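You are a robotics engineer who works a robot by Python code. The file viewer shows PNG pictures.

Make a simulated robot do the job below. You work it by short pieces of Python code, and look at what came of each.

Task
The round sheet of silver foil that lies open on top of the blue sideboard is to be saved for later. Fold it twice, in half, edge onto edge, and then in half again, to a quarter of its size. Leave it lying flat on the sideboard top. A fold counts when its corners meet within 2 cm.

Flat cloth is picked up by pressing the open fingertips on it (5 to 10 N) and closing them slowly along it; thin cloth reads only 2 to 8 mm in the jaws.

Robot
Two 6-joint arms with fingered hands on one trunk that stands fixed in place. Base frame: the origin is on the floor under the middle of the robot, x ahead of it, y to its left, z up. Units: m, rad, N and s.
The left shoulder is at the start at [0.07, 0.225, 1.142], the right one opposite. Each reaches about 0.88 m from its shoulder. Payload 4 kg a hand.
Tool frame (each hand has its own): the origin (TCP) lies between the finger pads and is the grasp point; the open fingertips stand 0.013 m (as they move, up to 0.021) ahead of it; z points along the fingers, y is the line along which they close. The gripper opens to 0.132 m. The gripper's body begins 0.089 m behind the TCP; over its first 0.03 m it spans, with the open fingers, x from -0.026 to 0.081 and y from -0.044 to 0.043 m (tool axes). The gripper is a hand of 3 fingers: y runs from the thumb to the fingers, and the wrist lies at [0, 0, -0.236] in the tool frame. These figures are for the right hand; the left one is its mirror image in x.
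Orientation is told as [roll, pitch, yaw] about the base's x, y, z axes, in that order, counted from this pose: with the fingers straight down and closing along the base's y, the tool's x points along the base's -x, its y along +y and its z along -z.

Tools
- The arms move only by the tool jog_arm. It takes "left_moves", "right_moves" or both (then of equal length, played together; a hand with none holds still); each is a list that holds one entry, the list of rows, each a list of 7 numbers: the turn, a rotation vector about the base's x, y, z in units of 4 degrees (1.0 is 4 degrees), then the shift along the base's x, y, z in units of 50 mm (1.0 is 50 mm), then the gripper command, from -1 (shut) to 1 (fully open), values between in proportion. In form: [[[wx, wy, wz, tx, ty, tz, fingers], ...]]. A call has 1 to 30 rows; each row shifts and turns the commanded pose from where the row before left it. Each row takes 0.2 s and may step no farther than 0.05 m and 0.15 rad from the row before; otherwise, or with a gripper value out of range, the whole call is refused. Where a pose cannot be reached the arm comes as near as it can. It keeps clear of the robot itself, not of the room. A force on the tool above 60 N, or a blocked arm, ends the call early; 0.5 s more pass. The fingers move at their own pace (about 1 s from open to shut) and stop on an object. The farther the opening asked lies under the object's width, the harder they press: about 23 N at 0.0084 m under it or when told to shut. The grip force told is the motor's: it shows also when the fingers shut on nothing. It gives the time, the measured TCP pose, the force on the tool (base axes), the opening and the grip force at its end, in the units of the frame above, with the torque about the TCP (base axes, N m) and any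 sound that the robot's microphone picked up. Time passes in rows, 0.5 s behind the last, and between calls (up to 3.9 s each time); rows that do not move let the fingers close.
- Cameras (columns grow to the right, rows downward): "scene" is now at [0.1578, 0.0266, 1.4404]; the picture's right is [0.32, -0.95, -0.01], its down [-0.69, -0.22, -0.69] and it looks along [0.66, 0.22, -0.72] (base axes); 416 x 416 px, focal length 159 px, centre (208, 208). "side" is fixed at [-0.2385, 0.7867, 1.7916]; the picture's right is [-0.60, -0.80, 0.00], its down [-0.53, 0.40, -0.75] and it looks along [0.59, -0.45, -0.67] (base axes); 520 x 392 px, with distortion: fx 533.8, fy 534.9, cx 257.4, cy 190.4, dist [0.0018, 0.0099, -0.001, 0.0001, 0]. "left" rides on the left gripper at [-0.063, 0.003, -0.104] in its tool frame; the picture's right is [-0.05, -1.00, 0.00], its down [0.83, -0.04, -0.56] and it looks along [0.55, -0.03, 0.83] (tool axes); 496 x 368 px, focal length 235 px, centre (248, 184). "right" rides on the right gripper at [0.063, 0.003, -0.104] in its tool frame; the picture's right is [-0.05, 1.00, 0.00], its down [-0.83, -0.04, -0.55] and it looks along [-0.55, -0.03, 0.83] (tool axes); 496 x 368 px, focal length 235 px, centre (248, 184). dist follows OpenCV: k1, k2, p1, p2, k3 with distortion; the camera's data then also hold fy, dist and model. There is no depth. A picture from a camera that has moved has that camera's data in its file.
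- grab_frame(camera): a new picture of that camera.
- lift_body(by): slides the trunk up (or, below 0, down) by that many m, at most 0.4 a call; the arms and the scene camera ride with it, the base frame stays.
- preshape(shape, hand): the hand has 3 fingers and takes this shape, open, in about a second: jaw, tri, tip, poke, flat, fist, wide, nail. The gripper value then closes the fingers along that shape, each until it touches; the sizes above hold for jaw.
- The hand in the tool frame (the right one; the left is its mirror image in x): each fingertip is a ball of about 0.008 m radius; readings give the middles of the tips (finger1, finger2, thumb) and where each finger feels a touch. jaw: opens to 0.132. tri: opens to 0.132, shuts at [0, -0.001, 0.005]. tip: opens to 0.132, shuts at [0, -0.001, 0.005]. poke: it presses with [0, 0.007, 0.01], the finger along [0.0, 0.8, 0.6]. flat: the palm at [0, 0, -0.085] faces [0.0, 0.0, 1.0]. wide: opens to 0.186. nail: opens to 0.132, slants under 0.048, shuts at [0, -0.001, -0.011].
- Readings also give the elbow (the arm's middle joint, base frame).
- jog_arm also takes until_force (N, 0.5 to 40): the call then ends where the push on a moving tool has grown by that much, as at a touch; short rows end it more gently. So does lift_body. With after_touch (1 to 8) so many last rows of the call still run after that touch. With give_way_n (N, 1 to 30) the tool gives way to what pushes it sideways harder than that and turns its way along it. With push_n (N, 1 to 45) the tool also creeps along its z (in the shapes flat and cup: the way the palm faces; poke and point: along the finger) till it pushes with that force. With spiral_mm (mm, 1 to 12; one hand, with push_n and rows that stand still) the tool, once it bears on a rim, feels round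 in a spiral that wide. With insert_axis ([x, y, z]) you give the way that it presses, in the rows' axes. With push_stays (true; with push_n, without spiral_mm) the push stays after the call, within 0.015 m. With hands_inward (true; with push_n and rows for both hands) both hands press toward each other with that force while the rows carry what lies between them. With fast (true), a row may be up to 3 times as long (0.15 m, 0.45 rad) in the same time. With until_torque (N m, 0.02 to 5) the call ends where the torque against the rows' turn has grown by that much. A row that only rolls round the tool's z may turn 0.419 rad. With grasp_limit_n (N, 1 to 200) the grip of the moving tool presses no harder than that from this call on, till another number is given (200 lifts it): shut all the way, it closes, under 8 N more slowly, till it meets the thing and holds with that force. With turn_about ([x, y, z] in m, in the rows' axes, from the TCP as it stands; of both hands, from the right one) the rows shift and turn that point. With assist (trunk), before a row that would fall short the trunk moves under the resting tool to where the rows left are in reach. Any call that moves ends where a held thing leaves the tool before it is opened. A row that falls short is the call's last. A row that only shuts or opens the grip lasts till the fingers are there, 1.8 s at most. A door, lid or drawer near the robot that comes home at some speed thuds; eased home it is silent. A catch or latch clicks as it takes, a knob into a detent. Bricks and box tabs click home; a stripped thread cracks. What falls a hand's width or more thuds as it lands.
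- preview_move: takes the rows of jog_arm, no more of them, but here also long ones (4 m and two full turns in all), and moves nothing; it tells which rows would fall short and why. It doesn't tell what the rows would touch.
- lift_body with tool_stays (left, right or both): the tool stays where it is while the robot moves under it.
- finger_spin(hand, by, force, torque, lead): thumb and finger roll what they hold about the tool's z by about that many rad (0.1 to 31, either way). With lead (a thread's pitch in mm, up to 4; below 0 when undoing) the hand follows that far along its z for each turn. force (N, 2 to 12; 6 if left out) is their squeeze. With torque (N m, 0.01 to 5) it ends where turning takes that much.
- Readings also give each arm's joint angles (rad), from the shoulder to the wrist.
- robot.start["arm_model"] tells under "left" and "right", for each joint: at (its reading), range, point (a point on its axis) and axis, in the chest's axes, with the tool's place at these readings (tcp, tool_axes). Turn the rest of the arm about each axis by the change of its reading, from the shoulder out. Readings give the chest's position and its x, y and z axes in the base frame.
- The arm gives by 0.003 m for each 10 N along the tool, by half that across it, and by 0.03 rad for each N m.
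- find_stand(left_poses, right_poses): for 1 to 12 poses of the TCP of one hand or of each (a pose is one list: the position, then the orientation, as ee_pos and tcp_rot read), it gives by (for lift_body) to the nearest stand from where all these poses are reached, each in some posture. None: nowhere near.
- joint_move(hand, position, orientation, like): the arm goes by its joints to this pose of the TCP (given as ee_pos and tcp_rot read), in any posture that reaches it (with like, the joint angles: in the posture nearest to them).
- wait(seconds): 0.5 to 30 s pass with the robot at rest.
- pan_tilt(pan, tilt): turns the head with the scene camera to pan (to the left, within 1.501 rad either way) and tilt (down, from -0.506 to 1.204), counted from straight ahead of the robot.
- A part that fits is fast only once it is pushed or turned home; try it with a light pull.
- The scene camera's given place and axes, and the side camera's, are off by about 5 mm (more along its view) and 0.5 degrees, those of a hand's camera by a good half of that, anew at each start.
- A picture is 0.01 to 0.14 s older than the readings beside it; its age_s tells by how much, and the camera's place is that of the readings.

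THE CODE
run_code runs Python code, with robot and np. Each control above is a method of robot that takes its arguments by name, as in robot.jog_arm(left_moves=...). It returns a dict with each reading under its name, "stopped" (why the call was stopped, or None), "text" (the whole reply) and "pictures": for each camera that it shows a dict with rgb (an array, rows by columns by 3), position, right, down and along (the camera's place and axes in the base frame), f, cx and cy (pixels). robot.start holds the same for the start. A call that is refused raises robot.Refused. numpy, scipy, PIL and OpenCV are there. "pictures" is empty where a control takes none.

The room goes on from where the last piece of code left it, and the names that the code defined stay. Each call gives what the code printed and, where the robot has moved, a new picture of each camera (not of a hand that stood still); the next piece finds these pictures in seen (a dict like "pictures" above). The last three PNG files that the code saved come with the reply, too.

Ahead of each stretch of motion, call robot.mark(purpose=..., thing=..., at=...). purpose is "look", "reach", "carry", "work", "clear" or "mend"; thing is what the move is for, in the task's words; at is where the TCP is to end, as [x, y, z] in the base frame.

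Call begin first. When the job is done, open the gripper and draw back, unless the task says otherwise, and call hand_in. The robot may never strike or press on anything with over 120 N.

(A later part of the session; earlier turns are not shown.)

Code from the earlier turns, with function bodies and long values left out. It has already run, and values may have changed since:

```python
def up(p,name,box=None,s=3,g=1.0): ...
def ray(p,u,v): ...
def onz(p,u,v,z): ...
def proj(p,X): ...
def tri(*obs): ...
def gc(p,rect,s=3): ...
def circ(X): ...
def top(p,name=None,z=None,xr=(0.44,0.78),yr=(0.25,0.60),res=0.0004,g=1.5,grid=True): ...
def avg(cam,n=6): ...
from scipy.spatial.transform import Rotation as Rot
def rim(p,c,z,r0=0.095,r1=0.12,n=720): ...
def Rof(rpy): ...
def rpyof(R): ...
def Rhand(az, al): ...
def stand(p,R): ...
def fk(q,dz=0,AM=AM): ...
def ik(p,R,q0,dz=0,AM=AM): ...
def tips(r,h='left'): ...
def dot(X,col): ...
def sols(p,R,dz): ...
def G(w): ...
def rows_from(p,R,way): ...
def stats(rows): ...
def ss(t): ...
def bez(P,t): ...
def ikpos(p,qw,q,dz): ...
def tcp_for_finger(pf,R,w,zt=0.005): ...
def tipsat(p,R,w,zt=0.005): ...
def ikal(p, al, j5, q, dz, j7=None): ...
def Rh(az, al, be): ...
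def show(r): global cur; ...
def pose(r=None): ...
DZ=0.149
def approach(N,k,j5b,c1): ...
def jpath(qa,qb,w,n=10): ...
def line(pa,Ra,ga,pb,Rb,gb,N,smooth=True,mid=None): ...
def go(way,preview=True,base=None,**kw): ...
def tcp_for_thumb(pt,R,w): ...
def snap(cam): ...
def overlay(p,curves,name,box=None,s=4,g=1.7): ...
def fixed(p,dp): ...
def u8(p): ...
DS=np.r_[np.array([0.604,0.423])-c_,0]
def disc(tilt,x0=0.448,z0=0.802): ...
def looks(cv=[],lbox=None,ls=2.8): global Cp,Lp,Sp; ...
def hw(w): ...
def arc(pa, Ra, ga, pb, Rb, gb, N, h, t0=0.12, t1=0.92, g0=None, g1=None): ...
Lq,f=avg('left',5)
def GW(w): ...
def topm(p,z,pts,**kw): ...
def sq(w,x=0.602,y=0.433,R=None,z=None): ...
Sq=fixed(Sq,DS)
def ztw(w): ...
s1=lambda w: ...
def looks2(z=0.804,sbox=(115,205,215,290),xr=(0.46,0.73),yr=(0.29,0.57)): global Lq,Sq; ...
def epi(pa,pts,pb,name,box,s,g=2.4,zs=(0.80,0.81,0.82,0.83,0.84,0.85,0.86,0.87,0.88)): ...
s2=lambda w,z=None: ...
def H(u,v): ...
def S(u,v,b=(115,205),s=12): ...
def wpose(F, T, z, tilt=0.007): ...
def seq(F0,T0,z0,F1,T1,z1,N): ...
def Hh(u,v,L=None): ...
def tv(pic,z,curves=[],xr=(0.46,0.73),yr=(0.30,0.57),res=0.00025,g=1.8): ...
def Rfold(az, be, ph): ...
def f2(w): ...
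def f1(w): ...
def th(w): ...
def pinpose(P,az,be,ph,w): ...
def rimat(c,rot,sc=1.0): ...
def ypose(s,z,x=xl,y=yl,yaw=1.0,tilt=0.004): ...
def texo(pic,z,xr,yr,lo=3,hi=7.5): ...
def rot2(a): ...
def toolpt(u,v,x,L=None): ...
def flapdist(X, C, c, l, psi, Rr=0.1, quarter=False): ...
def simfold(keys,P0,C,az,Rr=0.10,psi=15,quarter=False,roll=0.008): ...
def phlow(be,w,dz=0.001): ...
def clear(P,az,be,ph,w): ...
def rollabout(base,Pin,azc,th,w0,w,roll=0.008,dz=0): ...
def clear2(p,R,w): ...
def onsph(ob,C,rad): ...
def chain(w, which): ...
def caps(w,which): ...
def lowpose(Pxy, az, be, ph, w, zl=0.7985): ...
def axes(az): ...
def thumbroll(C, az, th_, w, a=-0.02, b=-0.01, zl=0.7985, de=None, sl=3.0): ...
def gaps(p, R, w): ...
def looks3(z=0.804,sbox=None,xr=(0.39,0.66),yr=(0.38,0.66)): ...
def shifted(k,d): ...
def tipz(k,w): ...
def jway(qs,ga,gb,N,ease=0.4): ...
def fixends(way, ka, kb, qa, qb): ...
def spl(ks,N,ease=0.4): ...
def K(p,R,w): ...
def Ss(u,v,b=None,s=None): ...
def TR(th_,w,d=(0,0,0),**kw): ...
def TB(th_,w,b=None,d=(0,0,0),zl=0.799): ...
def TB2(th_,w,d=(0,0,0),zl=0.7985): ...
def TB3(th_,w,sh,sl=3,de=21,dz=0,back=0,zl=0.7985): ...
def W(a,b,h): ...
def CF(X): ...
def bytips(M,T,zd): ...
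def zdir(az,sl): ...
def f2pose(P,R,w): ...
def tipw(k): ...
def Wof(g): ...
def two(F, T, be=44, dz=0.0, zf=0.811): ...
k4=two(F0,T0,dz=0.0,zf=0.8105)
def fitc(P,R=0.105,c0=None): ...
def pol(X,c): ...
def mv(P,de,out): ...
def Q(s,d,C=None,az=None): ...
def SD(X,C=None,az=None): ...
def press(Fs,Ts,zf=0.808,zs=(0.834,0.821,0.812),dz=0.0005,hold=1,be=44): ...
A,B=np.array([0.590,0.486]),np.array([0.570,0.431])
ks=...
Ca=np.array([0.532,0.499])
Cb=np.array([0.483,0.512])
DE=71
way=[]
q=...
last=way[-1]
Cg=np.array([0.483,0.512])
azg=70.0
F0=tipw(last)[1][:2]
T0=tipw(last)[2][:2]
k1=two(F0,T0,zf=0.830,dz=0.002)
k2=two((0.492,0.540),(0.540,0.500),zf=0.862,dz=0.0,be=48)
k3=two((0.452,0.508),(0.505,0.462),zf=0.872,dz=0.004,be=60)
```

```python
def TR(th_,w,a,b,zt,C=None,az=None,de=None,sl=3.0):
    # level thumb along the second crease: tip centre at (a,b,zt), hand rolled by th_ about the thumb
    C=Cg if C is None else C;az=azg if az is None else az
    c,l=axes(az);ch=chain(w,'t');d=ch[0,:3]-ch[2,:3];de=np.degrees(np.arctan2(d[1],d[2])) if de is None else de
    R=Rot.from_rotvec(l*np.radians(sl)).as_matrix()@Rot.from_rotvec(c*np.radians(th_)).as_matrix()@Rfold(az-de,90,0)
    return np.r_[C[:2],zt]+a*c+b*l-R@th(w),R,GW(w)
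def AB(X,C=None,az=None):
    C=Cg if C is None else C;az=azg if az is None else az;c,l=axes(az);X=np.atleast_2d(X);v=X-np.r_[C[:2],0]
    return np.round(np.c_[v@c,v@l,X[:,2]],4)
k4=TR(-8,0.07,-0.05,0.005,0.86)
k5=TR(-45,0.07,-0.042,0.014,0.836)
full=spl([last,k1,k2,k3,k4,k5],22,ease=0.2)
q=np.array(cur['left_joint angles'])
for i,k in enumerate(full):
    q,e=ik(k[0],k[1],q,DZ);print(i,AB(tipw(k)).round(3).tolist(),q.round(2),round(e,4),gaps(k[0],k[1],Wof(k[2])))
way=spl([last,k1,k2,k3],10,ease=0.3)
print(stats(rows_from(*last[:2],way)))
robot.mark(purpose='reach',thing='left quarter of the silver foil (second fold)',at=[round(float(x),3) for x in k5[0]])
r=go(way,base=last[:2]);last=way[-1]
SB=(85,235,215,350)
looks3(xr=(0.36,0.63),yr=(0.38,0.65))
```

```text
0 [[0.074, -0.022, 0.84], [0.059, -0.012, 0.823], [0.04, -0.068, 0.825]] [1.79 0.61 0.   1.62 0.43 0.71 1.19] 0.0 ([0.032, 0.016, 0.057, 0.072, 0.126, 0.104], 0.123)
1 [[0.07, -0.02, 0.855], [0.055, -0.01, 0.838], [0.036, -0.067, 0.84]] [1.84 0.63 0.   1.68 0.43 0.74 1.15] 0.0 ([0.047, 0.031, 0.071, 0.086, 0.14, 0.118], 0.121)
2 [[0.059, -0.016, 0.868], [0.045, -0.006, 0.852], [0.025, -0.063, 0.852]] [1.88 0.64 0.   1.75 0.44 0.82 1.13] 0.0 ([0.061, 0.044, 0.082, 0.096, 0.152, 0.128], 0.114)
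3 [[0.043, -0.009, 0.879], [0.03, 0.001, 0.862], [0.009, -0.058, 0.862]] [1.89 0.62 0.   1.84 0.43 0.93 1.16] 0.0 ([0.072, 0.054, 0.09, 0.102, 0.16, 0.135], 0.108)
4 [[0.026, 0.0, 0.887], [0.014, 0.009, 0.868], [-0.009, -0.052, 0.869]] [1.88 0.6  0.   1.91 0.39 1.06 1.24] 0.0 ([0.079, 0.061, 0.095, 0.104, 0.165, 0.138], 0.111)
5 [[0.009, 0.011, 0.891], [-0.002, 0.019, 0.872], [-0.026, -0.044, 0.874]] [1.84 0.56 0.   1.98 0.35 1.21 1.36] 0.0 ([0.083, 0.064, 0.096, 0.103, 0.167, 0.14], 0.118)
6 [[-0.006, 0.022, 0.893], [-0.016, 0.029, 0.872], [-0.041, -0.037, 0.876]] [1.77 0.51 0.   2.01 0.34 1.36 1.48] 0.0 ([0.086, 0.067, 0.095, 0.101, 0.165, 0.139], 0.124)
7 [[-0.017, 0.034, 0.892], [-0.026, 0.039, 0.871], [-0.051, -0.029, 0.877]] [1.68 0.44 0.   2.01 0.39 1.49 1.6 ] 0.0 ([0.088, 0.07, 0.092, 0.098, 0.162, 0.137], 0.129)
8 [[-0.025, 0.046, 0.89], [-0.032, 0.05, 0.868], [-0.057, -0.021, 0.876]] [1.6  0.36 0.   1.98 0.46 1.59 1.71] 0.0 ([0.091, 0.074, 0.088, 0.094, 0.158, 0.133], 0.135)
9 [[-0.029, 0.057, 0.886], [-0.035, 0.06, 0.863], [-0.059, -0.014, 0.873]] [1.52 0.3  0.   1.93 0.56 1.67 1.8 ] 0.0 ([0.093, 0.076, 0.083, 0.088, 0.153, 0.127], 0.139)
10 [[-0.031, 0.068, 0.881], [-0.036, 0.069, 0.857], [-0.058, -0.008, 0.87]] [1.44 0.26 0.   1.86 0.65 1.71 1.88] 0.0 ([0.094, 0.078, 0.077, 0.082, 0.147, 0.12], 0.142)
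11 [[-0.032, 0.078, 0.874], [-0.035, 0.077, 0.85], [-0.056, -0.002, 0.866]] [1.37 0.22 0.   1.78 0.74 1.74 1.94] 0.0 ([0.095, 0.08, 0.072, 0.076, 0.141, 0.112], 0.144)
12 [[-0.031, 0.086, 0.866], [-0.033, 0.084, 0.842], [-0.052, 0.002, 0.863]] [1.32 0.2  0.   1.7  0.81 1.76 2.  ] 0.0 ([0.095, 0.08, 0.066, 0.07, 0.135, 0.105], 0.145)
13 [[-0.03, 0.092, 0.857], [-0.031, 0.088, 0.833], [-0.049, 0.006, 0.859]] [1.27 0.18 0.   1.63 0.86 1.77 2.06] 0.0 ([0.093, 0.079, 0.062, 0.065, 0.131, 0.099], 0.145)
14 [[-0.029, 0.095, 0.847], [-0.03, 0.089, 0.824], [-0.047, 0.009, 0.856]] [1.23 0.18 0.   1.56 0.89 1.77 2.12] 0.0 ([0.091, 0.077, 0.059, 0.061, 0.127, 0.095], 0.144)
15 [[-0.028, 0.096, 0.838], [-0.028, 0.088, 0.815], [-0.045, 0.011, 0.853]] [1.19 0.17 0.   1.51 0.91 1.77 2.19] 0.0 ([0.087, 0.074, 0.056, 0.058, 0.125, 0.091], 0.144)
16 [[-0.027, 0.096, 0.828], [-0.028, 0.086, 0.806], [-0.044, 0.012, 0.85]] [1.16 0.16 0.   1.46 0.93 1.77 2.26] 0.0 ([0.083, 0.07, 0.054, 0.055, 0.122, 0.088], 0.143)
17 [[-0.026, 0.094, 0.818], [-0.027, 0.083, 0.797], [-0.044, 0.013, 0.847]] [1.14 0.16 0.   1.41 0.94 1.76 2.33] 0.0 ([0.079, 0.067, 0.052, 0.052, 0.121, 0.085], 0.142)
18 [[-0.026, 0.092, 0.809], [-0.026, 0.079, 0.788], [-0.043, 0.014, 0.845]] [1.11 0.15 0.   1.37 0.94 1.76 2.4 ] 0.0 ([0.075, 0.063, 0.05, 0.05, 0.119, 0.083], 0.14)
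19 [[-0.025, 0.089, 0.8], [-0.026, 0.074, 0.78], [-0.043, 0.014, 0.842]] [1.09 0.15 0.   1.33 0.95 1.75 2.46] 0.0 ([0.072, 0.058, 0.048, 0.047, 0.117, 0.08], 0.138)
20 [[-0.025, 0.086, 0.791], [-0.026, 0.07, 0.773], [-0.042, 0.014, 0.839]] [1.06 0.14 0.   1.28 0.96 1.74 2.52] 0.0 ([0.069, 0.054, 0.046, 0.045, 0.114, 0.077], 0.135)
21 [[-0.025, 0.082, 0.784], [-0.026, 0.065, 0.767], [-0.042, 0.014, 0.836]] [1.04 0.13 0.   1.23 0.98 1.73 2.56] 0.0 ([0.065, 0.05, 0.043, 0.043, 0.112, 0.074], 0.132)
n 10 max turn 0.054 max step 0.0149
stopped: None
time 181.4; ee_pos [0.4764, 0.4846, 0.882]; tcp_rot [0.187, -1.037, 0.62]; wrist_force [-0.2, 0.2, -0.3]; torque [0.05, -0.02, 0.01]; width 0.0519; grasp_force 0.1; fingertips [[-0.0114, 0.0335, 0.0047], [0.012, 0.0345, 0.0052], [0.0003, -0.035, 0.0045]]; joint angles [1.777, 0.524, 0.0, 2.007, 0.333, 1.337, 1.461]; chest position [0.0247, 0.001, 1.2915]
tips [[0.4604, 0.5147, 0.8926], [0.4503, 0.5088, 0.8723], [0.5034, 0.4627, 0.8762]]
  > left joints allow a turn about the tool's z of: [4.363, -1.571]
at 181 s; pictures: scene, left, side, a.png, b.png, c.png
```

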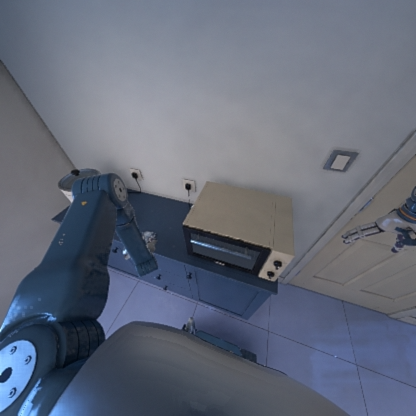

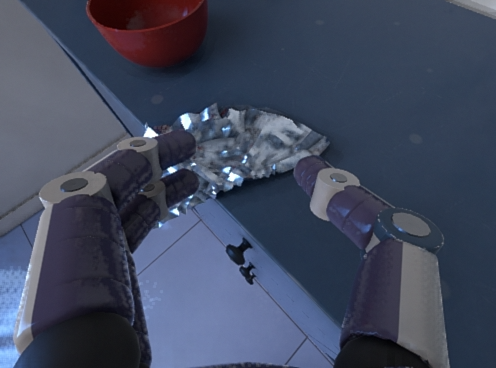

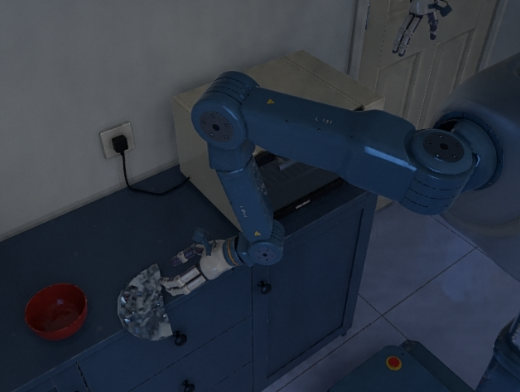

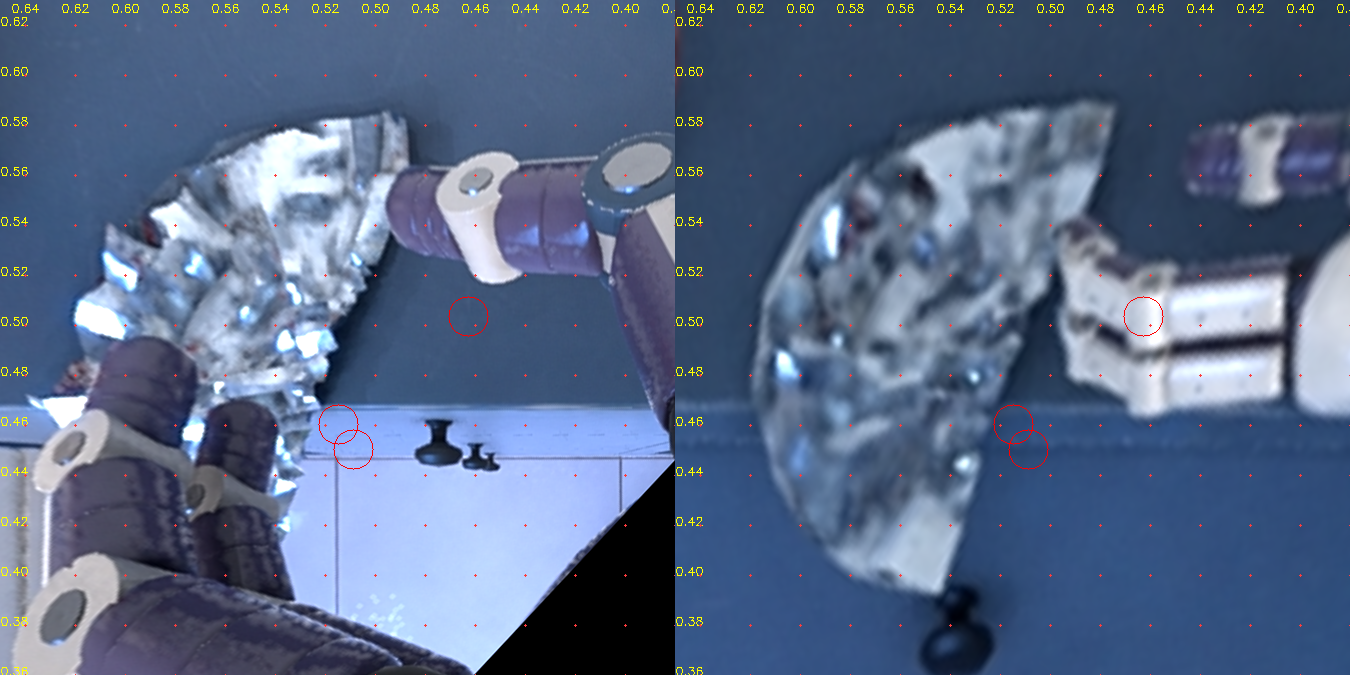

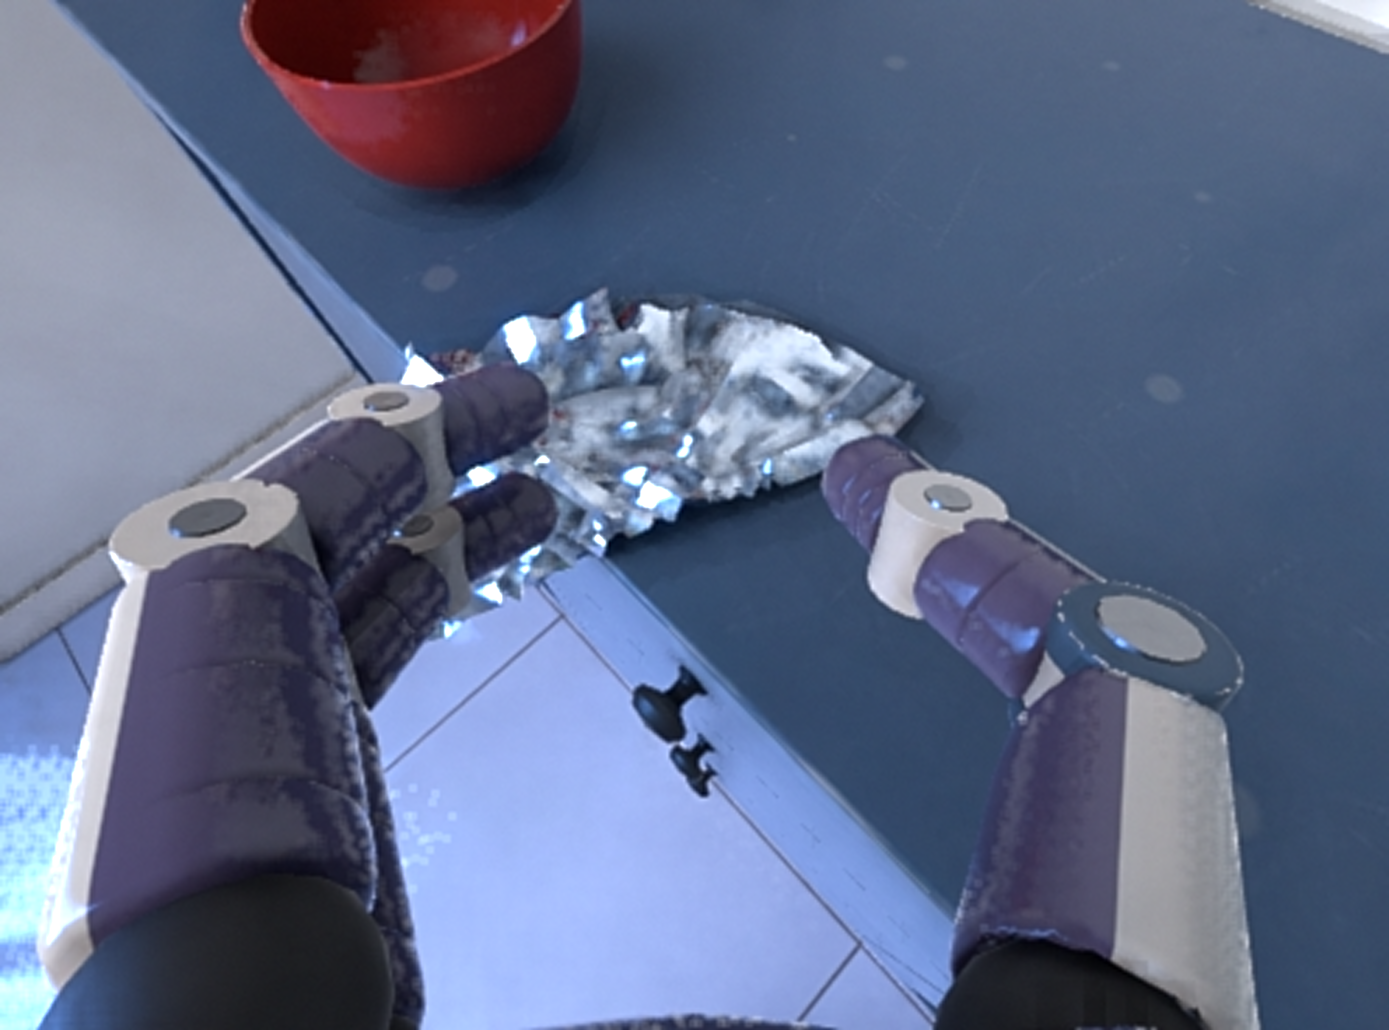

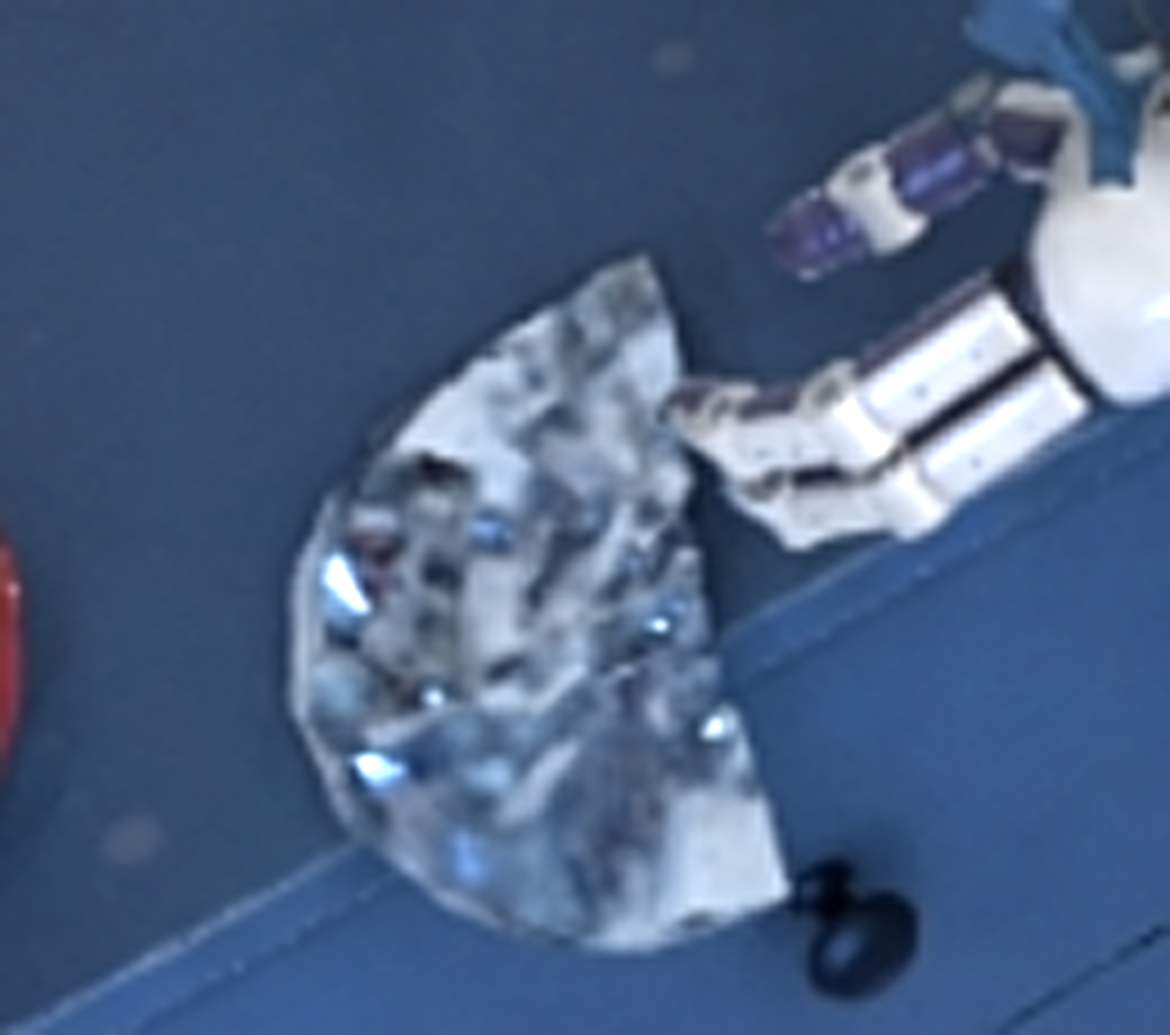

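```python
LA,SA=Lq,Sq
X,e=tri(Hh(922,398),Ss(648,257));print('near end',X.round(4),e,AB(X))
X,e=tri(Hh(915,383),Ss(640,257));print('near end',X.round(4),e,AB(X))
way=spl([last,k4,k5],14,ease=0.3)
for k in way[::2]: print(AB(tipw(k)).round(3).tolist(),gaps(k[0],k[1],Wof(k[2])))
print(stats(rows_from(*last[:2],way)))
r=go(way,base=last[:2]);last=way[-1]
looks3(xr=(0.36,0.63),yr=(0.38,0.65))
```

```text
near end [0.564  0.4822 0.8296] [0.0007338446027735815, 0.0007338446027735407] [[-3.000e-04 -8.630e-02  8.296e-01]]
near end [0.5622 0.4854 0.8345] [3.843158439539704e-06, 3.843158439724345e-06] [[ 0.002  -0.0835  0.8345]]
[[-0.008, 0.03, 0.89], [-0.017, 0.036, 0.869], [-0.041, -0.032, 0.874]] ([0.084, 0.066, 0.091, 0.096, 0.161, 0.134], 0.127)
[[-0.016, 0.052, 0.883], [-0.023, 0.056, 0.86], [-0.045, -0.018, 0.87]] ([0.086, 0.069, 0.08, 0.084, 0.15, 0.122], 0.135)
[[-0.025, 0.075, 0.873], [-0.028, 0.075, 0.85], [-0.048, -0.004, 0.865]] ([0.091, 0.076, 0.07, 0.073, 0.139, 0.11], 0.142)
[[-0.031, 0.092, 0.857], [-0.032, 0.088, 0.834], [-0.05, 0.006, 0.86]] ([0.094, 0.08, 0.062, 0.066, 0.131, 0.1], 0.145)
[[-0.032, 0.096, 0.836], [-0.032, 0.088, 0.813], [-0.049, 0.012, 0.854]] ([0.087, 0.074, 0.057, 0.059, 0.126, 0.092], 0.144)
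[[-0.029, 0.092, 0.812], [-0.03, 0.08, 0.792], [-0.047, 0.014, 0.847]] ([0.077, 0.065, 0.052, 0.052, 0.121, 0.085], 0.14)
[[-0.026, 0.086, 0.792], [-0.027, 0.07, 0.774], [-0.044, 0.014, 0.839]] ([0.069, 0.055, 0.046, 0.046, 0.115, 0.078], 0.135)
n 14 max turn 0.100 max step 0.0102
stopped: None
time 185.4; ee_pos [0.4271, 0.4907, 0.805]; tcp_rot [-1.713, -0.785, 2.738]; wrist_force [-0.4, 0.0, -1.1]; torque [0.01, 0.03, -0.01]; width 0.0686; grasp_force 0.2; fingertips [[-0.0121, 0.042, 0.0044], [0.0123, 0.0424, 0.0058], [-0.0005, -0.0447, 0.0046]]; joint angles [1.038, 0.134, 0.0, 1.227, 0.972, 1.731, 2.562]; chest position [0.0248, 0.0007, 1.2915]
tips [[0.3967, 0.5149, 0.7846], [0.413, 0.5095, 0.7672], [0.4553, 0.4767, 0.8371]]
  > left joints allow a turn about the tool's z of: [5.411, -0.349]
at 185 s; pictures: scene, left, side, a.png, b.png, c.png
```

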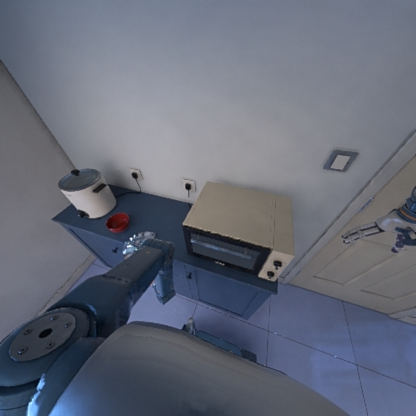

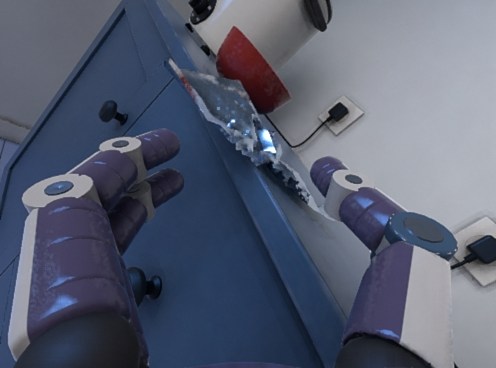

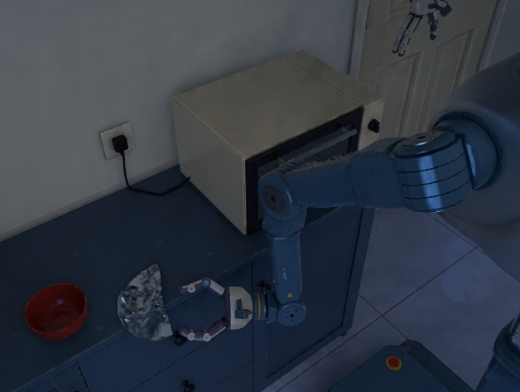

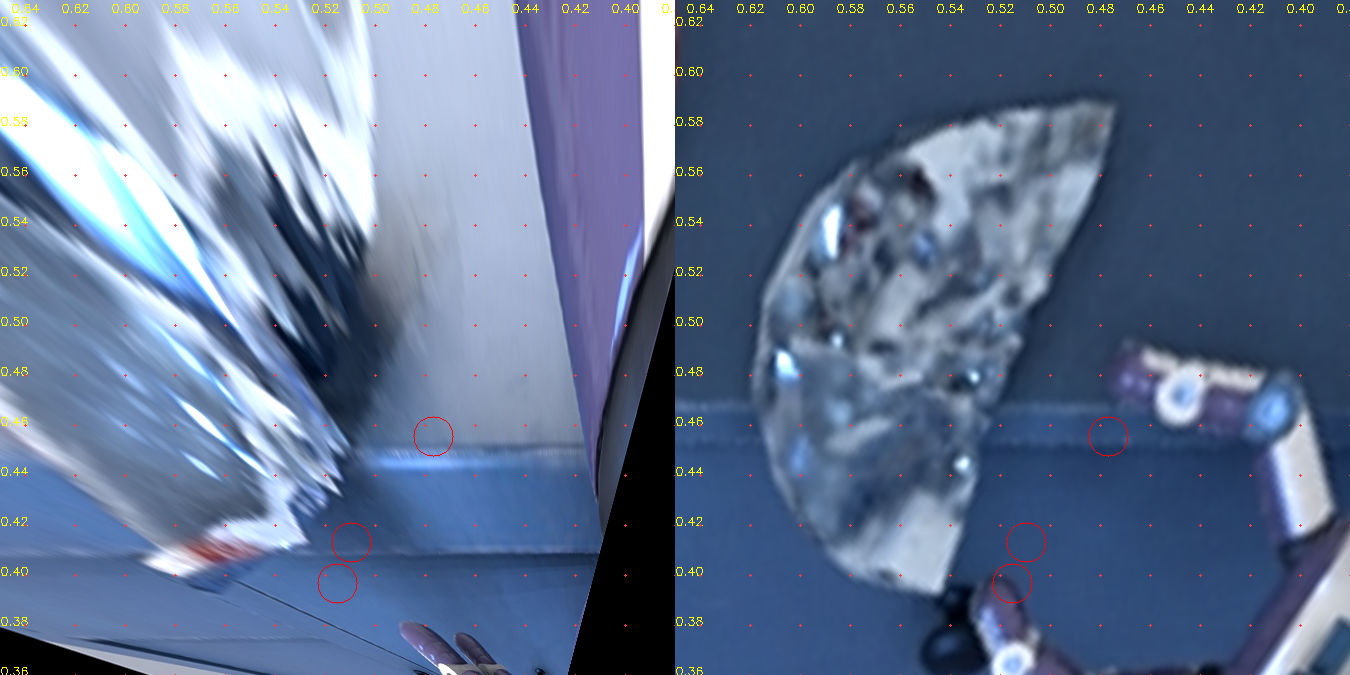

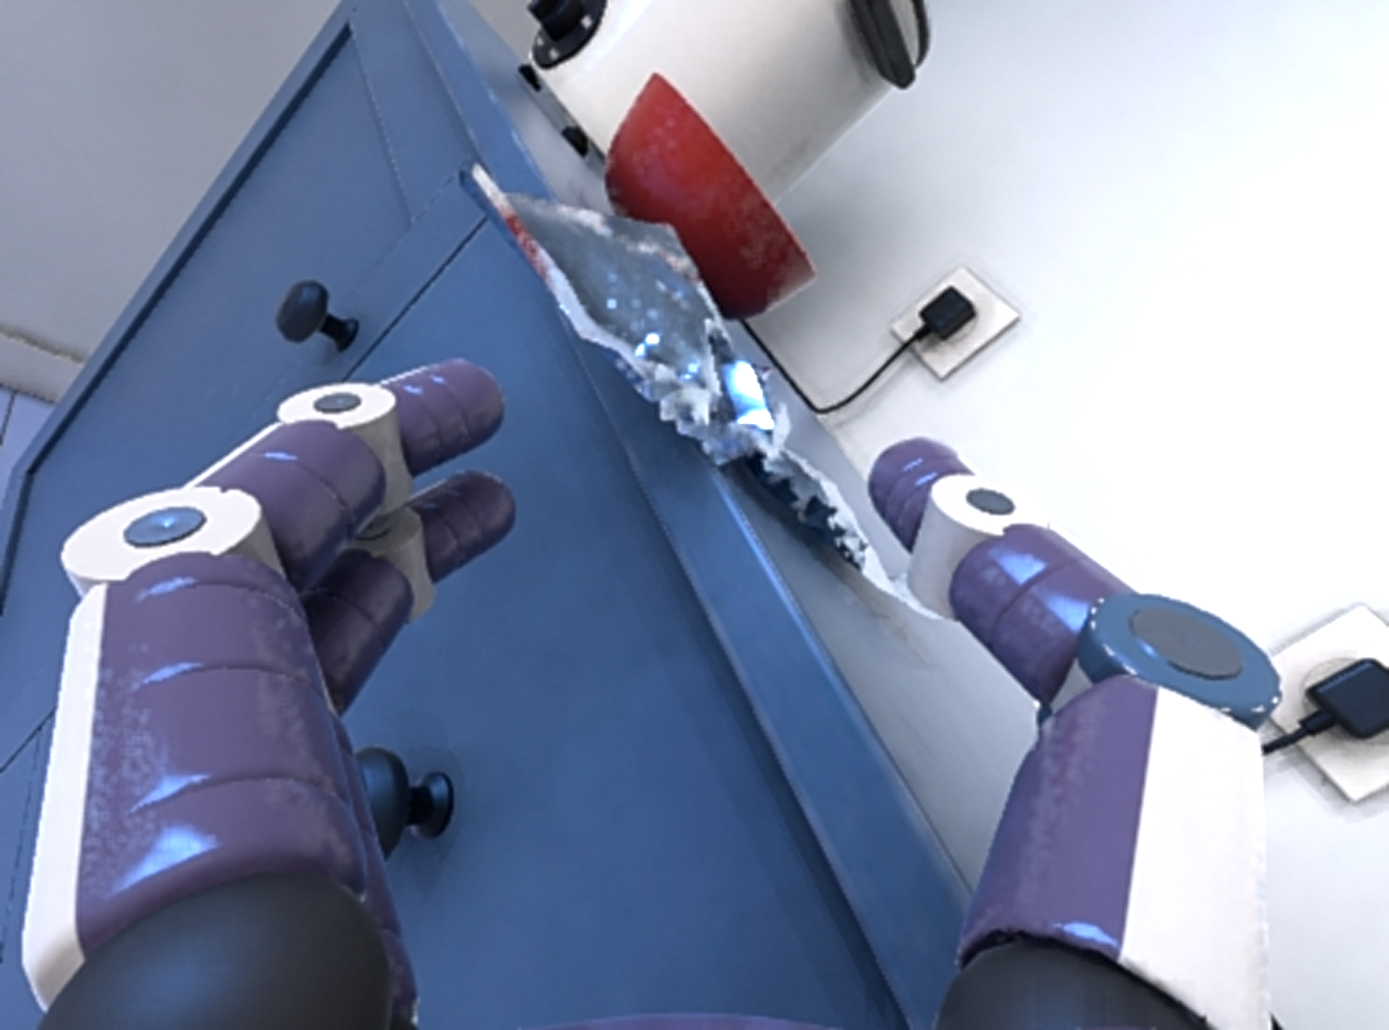

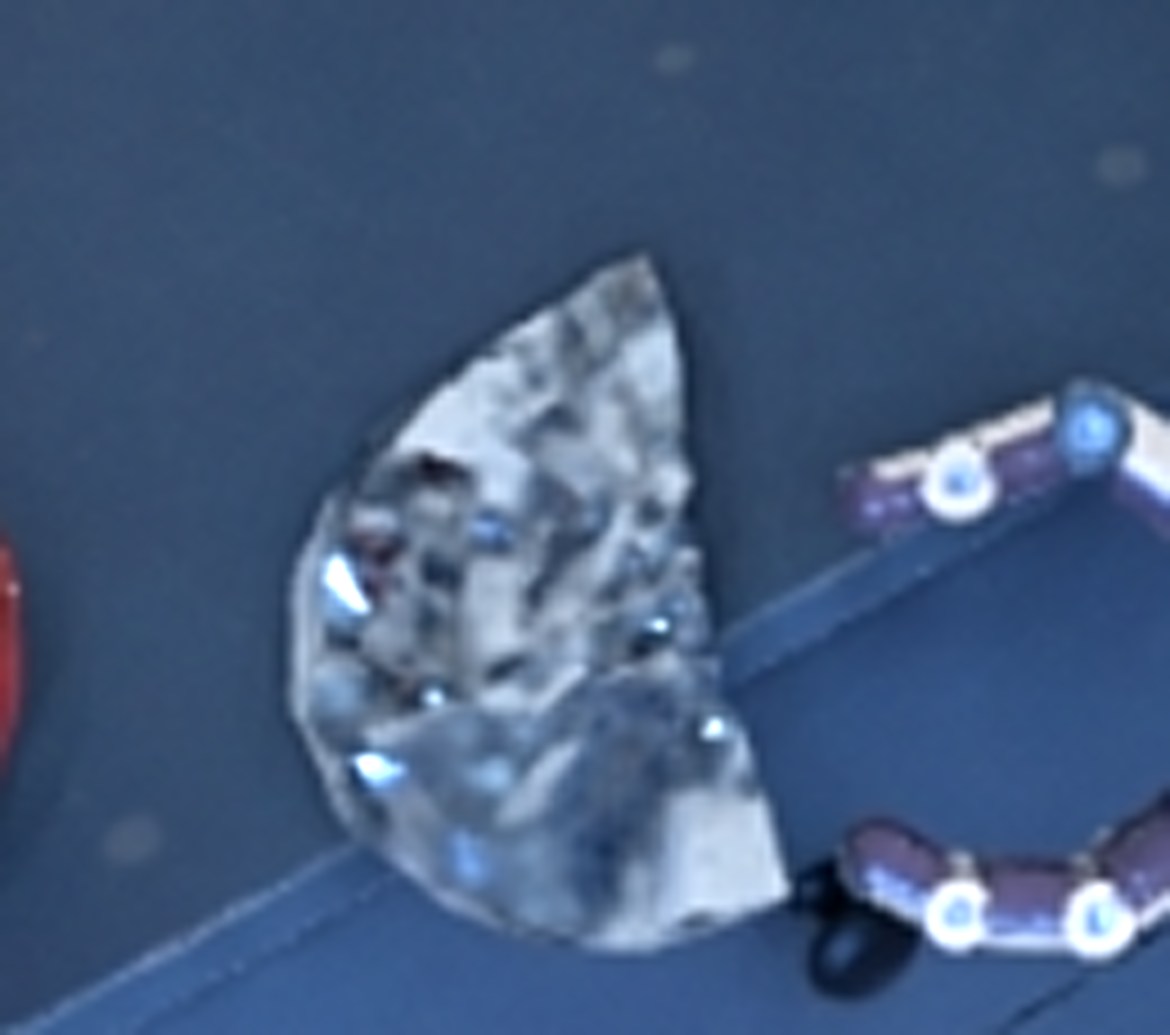

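```python
LB=Lq
for nm,a,b in [('far end',(463,175),(790,893)),('far end2',(478,165),(785,890))]:
    X,e=tri(Hh(*a),Ss(*b));print(nm,X.round(4),np.round(e,4),AB(X))
# edge of fold 1: intersect silhouette rays of the side camera with the hand picture
edge=[(648,257),(672,315),(685,400),(692,480),(697,550),(707,600),(720,665),(745,735),(765,810),(790,893)]
epi(Sq,[Ss(*p)[1:] for p in edge],Lq,'a.png',(140,40,380,250),5,g=1.6,zs=(0.80,0.805,0.81,0.815,0.82,0.825,0.83,0.835,0.84))
for p in edge: print(p,[AB(onz(*Ss(*p),z))[0,:2].tolist() for z in (0.805,0.815,0.825)])
rim=[(490,350),(395,445),(330,495),(293,590),(292,700),(350,835),(440,905),(540,943),(630,952),(720,922)]
P=[onz(*Ss(*p),0.805) for p in rim];print(AB(P)[:,:2].tolist());c,e=fitc(P,c0=Cg);print(c,e,AB(np.r_[c,0]))
```

```text
far end [0.3869 0.546  0.8103] [0.0017 0.0017] [[-0.0009  0.1019  0.8103]]
far end2 [0.3875 0.5469 0.8129] [0.001 0.001] [[1.000e-04 1.017e-01 8.129e-01]]
(648, 257) [[-0.0005, -0.1091], [-0.0003, -0.1002], [-0.0001, -0.0913]]
(672, 315) [[-0.0033, -0.0873], [-0.0031, -0.0787], [-0.0029, -0.07]]
(685, 400) [[-0.0018, -0.0581], [-0.0016, -0.0497], [-0.0014, -0.0414]]
(692, 480) [[0.0008, -0.0318], [0.001, -0.0237], [0.0011, -0.0156]]
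(697, 550) [[0.0033, -0.0096], [0.0034, -0.0017], [0.0036, 0.0061]]
(707, 600) [[0.0035, 0.0064], [0.0036, 0.0141], [0.0038, 0.0218]]
(720, 665) [[0.0038, 0.0268], [0.0039, 0.0343], [0.004, 0.0418]]
(745, 735) [[0.0015, 0.049], [0.0016, 0.0562], [0.0018, 0.0635]]
(765, 810) [[0.0006, 0.0716], [0.0008, 0.0787], [0.001, 0.0857]]
(790, 893) [[-0.0009, 0.0962], [-0.0007, 0.103], [-0.0006, 0.1098]]
[[0.0443, -0.0897], [0.072, -0.0656], [0.0898, -0.0544], [0.102, -0.0273], [0.1059, 0.006], [0.0968, 0.0492], [0.0787, 0.0749], [0.0576, 0.0922], [0.0378, 0.1009], [0.0163, 0.0991]]
[0.48022096 0.51326353] [-0.0023 -0.0057  0.0014  0.0012  0.0007  0.002   0.0014  0.0011 -0.0002
 -0.0076] [[0.0002 0.003  0.    ]]
at 185 s; pictures: a.png
```

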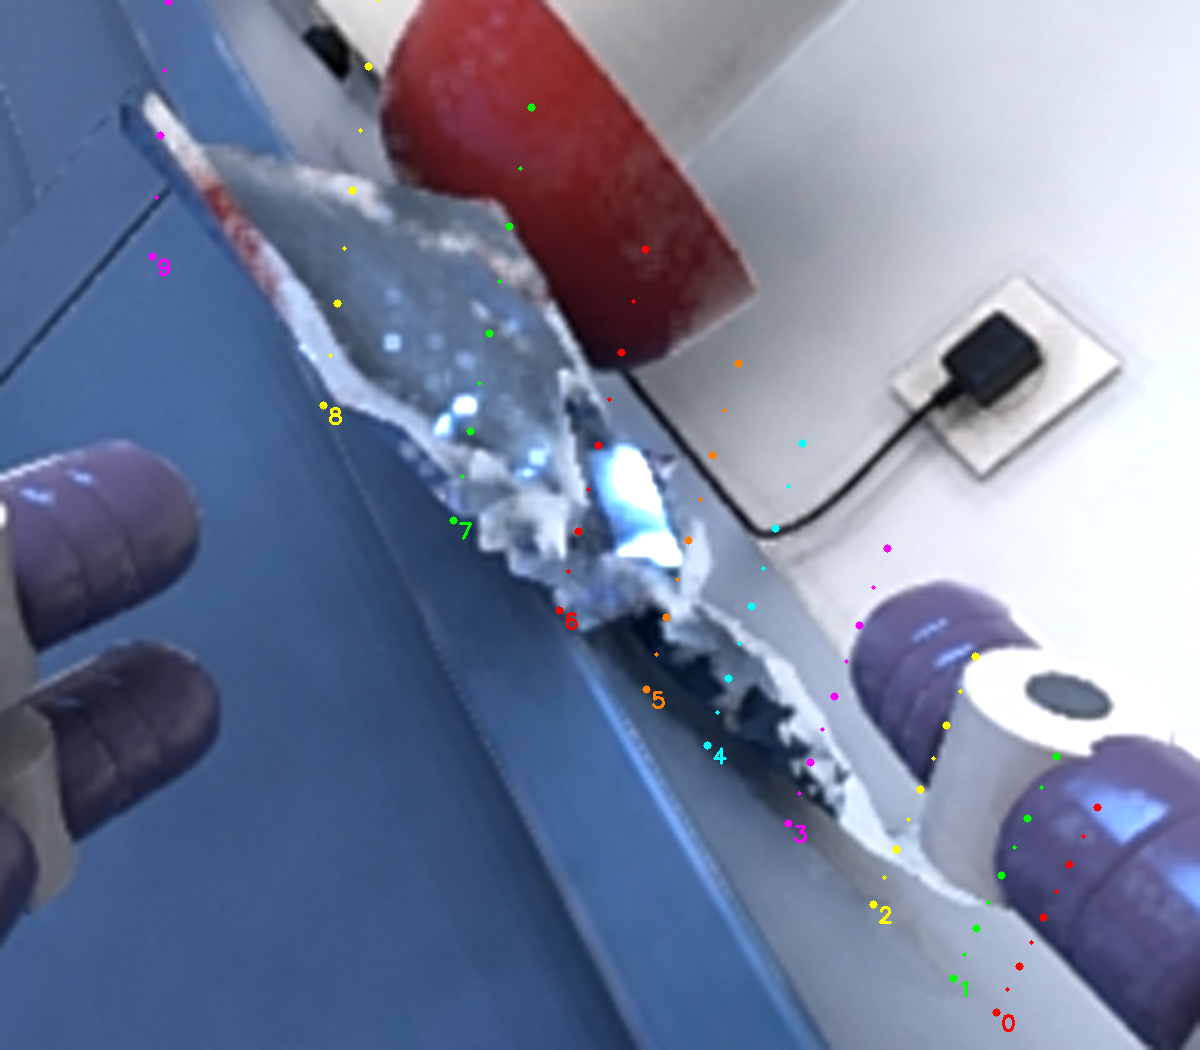

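```python
b0=0.012;AT=0.045
ks=[last,TR(-45,0.068,0.0,0.014,0.837),TR(-44,0.064,0.036,0.013,0.836),TR(-37,0.055,AT,b0,0.826)]
way=spl(ks,9,ease=0.2)+[TR(-31,0.050,AT,b0,0.816),TR(-27,0.048,AT,b0,0.810),TR(-26,0.048,AT,b0,0.808),TR(-26,0.048,AT,b0,0.808),TR(-26,0.048,AT,b0,0.808)]
q=np.array(cur['left_joint angles'])
for i,k in enumerate(way):
    q,e=ik(k[0],k[1],q,DZ);print(i,AB(tipw(k)).round(3).tolist(),q.round(2),round(e,4),gaps(k[0],k[1],Wof(k[2])))
print(stats(rows_from(*last[:2],way)))
```

```text
0 [[-0.015, 0.082, 0.784], [-0.016, 0.065, 0.767], [-0.032, 0.014, 0.836]] [1.04 0.15 0.   1.21 0.95 1.72 2.56] 0.0 ([0.062, 0.046, 0.041, 0.039, 0.109, 0.071], 0.134)
1 [[-0.003, 0.082, 0.785], [-0.004, 0.065, 0.768], [-0.02, 0.014, 0.836]] [1.04 0.17 0.   1.19 0.93 1.71 2.55] 0.0 ([0.057, 0.042, 0.038, 0.036, 0.106, 0.067], 0.137)
2 [[0.01, 0.081, 0.786], [0.01, 0.064, 0.769], [-0.007, 0.014, 0.837]] [1.03 0.2  0.   1.17 0.9  1.69 2.53] 0.0 ([0.052, 0.037, 0.035, 0.031, 0.102, 0.063], 0.139)
3 [[0.025, 0.08, 0.787], [0.024, 0.063, 0.77], [0.007, 0.014, 0.837]] [1.02 0.23 0.   1.14 0.87 1.67 2.52] 0.0 ([0.046, 0.031, 0.032, 0.027, 0.098, 0.058], 0.142)
4 [[0.04, 0.079, 0.788], [0.04, 0.062, 0.771], [0.022, 0.014, 0.837]] [1.01 0.25 0.   1.1  0.85 1.65 2.51] 0.0 ([0.04, 0.024, 0.029, 0.022, 0.094, 0.053], 0.145)
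5 [[0.053, 0.078, 0.789], [0.052, 0.061, 0.772], [0.034, 0.013, 0.836]] [1.   0.27 0.   1.06 0.82 1.63 2.49] 0.0 ([0.034, 0.019, 0.026, 0.018, 0.09, 0.05], 0.15)
6 [[0.061, 0.076, 0.791], [0.06, 0.06, 0.773], [0.041, 0.013, 0.834]] [0.98 0.29 0.   1.03 0.78 1.63 2.45] 0.0 ([0.03, 0.015, 0.023, 0.016, 0.087, 0.05], 0.157)
7 [[0.065, 0.075, 0.792], [0.064, 0.06, 0.774], [0.044, 0.012, 0.83]] [0.97 0.3  0.   1.01 0.75 1.63 2.41] 0.0 ([0.027, 0.013, 0.019, 0.016, 0.085, 0.053], 0.165)
8 [[0.068, 0.073, 0.794], [0.067, 0.059, 0.774], [0.045, 0.012, 0.826]] [0.95 0.31 0.   0.99 0.72 1.63 2.37] 0.0 ([0.025, 0.012, 0.016, 0.017, 0.083, 0.055], 0.171)
9 [[0.069, 0.072, 0.793], [0.068, 0.059, 0.772], [0.045, 0.012, 0.816]] [0.93 0.32 0.   0.99 0.66 1.62 2.28] 0.0 ([0.023, 0.012, 0.008, 0.021, 0.078, 0.061], 0.182)
10 [[0.069, 0.071, 0.792], [0.068, 0.06, 0.771], [0.045, 0.012, 0.81]] [0.93 0.33 0.   0.99 0.63 1.62 2.23] 0.0 ([0.023, 0.013, 0.005, 0.024, 0.075, 0.065], 0.187)
11 [[0.069, 0.071, 0.791], [0.068, 0.061, 0.77], [0.045, 0.012, 0.808]] [0.93 0.33 0.   0.99 0.63 1.61 2.21] 0.0 ([0.023, 0.013, 0.004, 0.024, 0.074, 0.065], 0.188)
12 [[0.069, 0.071, 0.791], [0.068, 0.061, 0.77], [0.045, 0.012, 0.808]] [0.93 0.33 0.   0.99 0.63 1.61 2.21] 0.0 ([0.023, 0.013, 0.004, 0.024, 0.074, 0.065], 0.188)
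13 [[0.069, 0.071, 0.791], [0.068, 0.061, 0.77], [0.045, 0.012, 0.808]] [0.93 0.33 0.   0.99 0.63 1.61 2.21] 0.0 ([0.023, 0.013, 0.004, 0.024, 0.074, 0.065], 0.188)
n 14 max turn 0.109 max step 0.0150
at 185 s; pictures: none, as the robot has not moved
```

```python
robot.mark(purpose='reach',thing='middle line of the silver foil (second fold)',at=[round(float(x),3) for x in way[-1][0]])
r=go(way,base=last[:2]);last=way[-1]
print(AB(tips(cur)))
def look4():
    global Lq,Sq
    Lq,f=avg('left',3);Sq,f=avg('side',5);Sq=fixed(Sq,DS)
    up(Lq,'b.png',s=2.8,g=1.6);up(Sq,'c.png',box=SB,s=1200//(SB[2]-SB[0]),g=2.4)
look4()
```

```text
stopped: stopped in row 13 (left hand): the held thing left the tool; the commanded pose is now the measured one
time 188.3; ee_pos [0.4625, 0.5749, 0.7955]; tcp_rot [-1.832, -1.086, 2.689]; wrist_force [1.0, 0.9, -0.9]; torque [-0.03, -0.03, -0.02]; width 0.0484; grasp_force 0.1; fingertips [[-0.0122, 0.0321, 0.0052], [0.0121, 0.0323, 0.0053], [0.0001, -0.0347, 0.0044]]; joint angles [0.934, 0.33, 0.0, 0.995, 0.632, 1.618, 2.236]; chest position [0.0251, 0.0011, 1.2914]
tips [[0.4396, 0.6008, 0.7925], [0.4497, 0.5961, 0.7709], [0.4881, 0.5572, 0.8116]]
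  > left joints allow a turn about the tool's z of: [5.061, -0.698]
  > stopped in row 13 (left hand): the held thing left the tool; the commanded pose is now the measured one
[[0.0686 0.0712 0.7925]
 [0.0676 0.06   0.7709]
 [0.0442 0.0107 0.8116]]
at 188 s; pictures: scene, left, side, b.png, c.png
```

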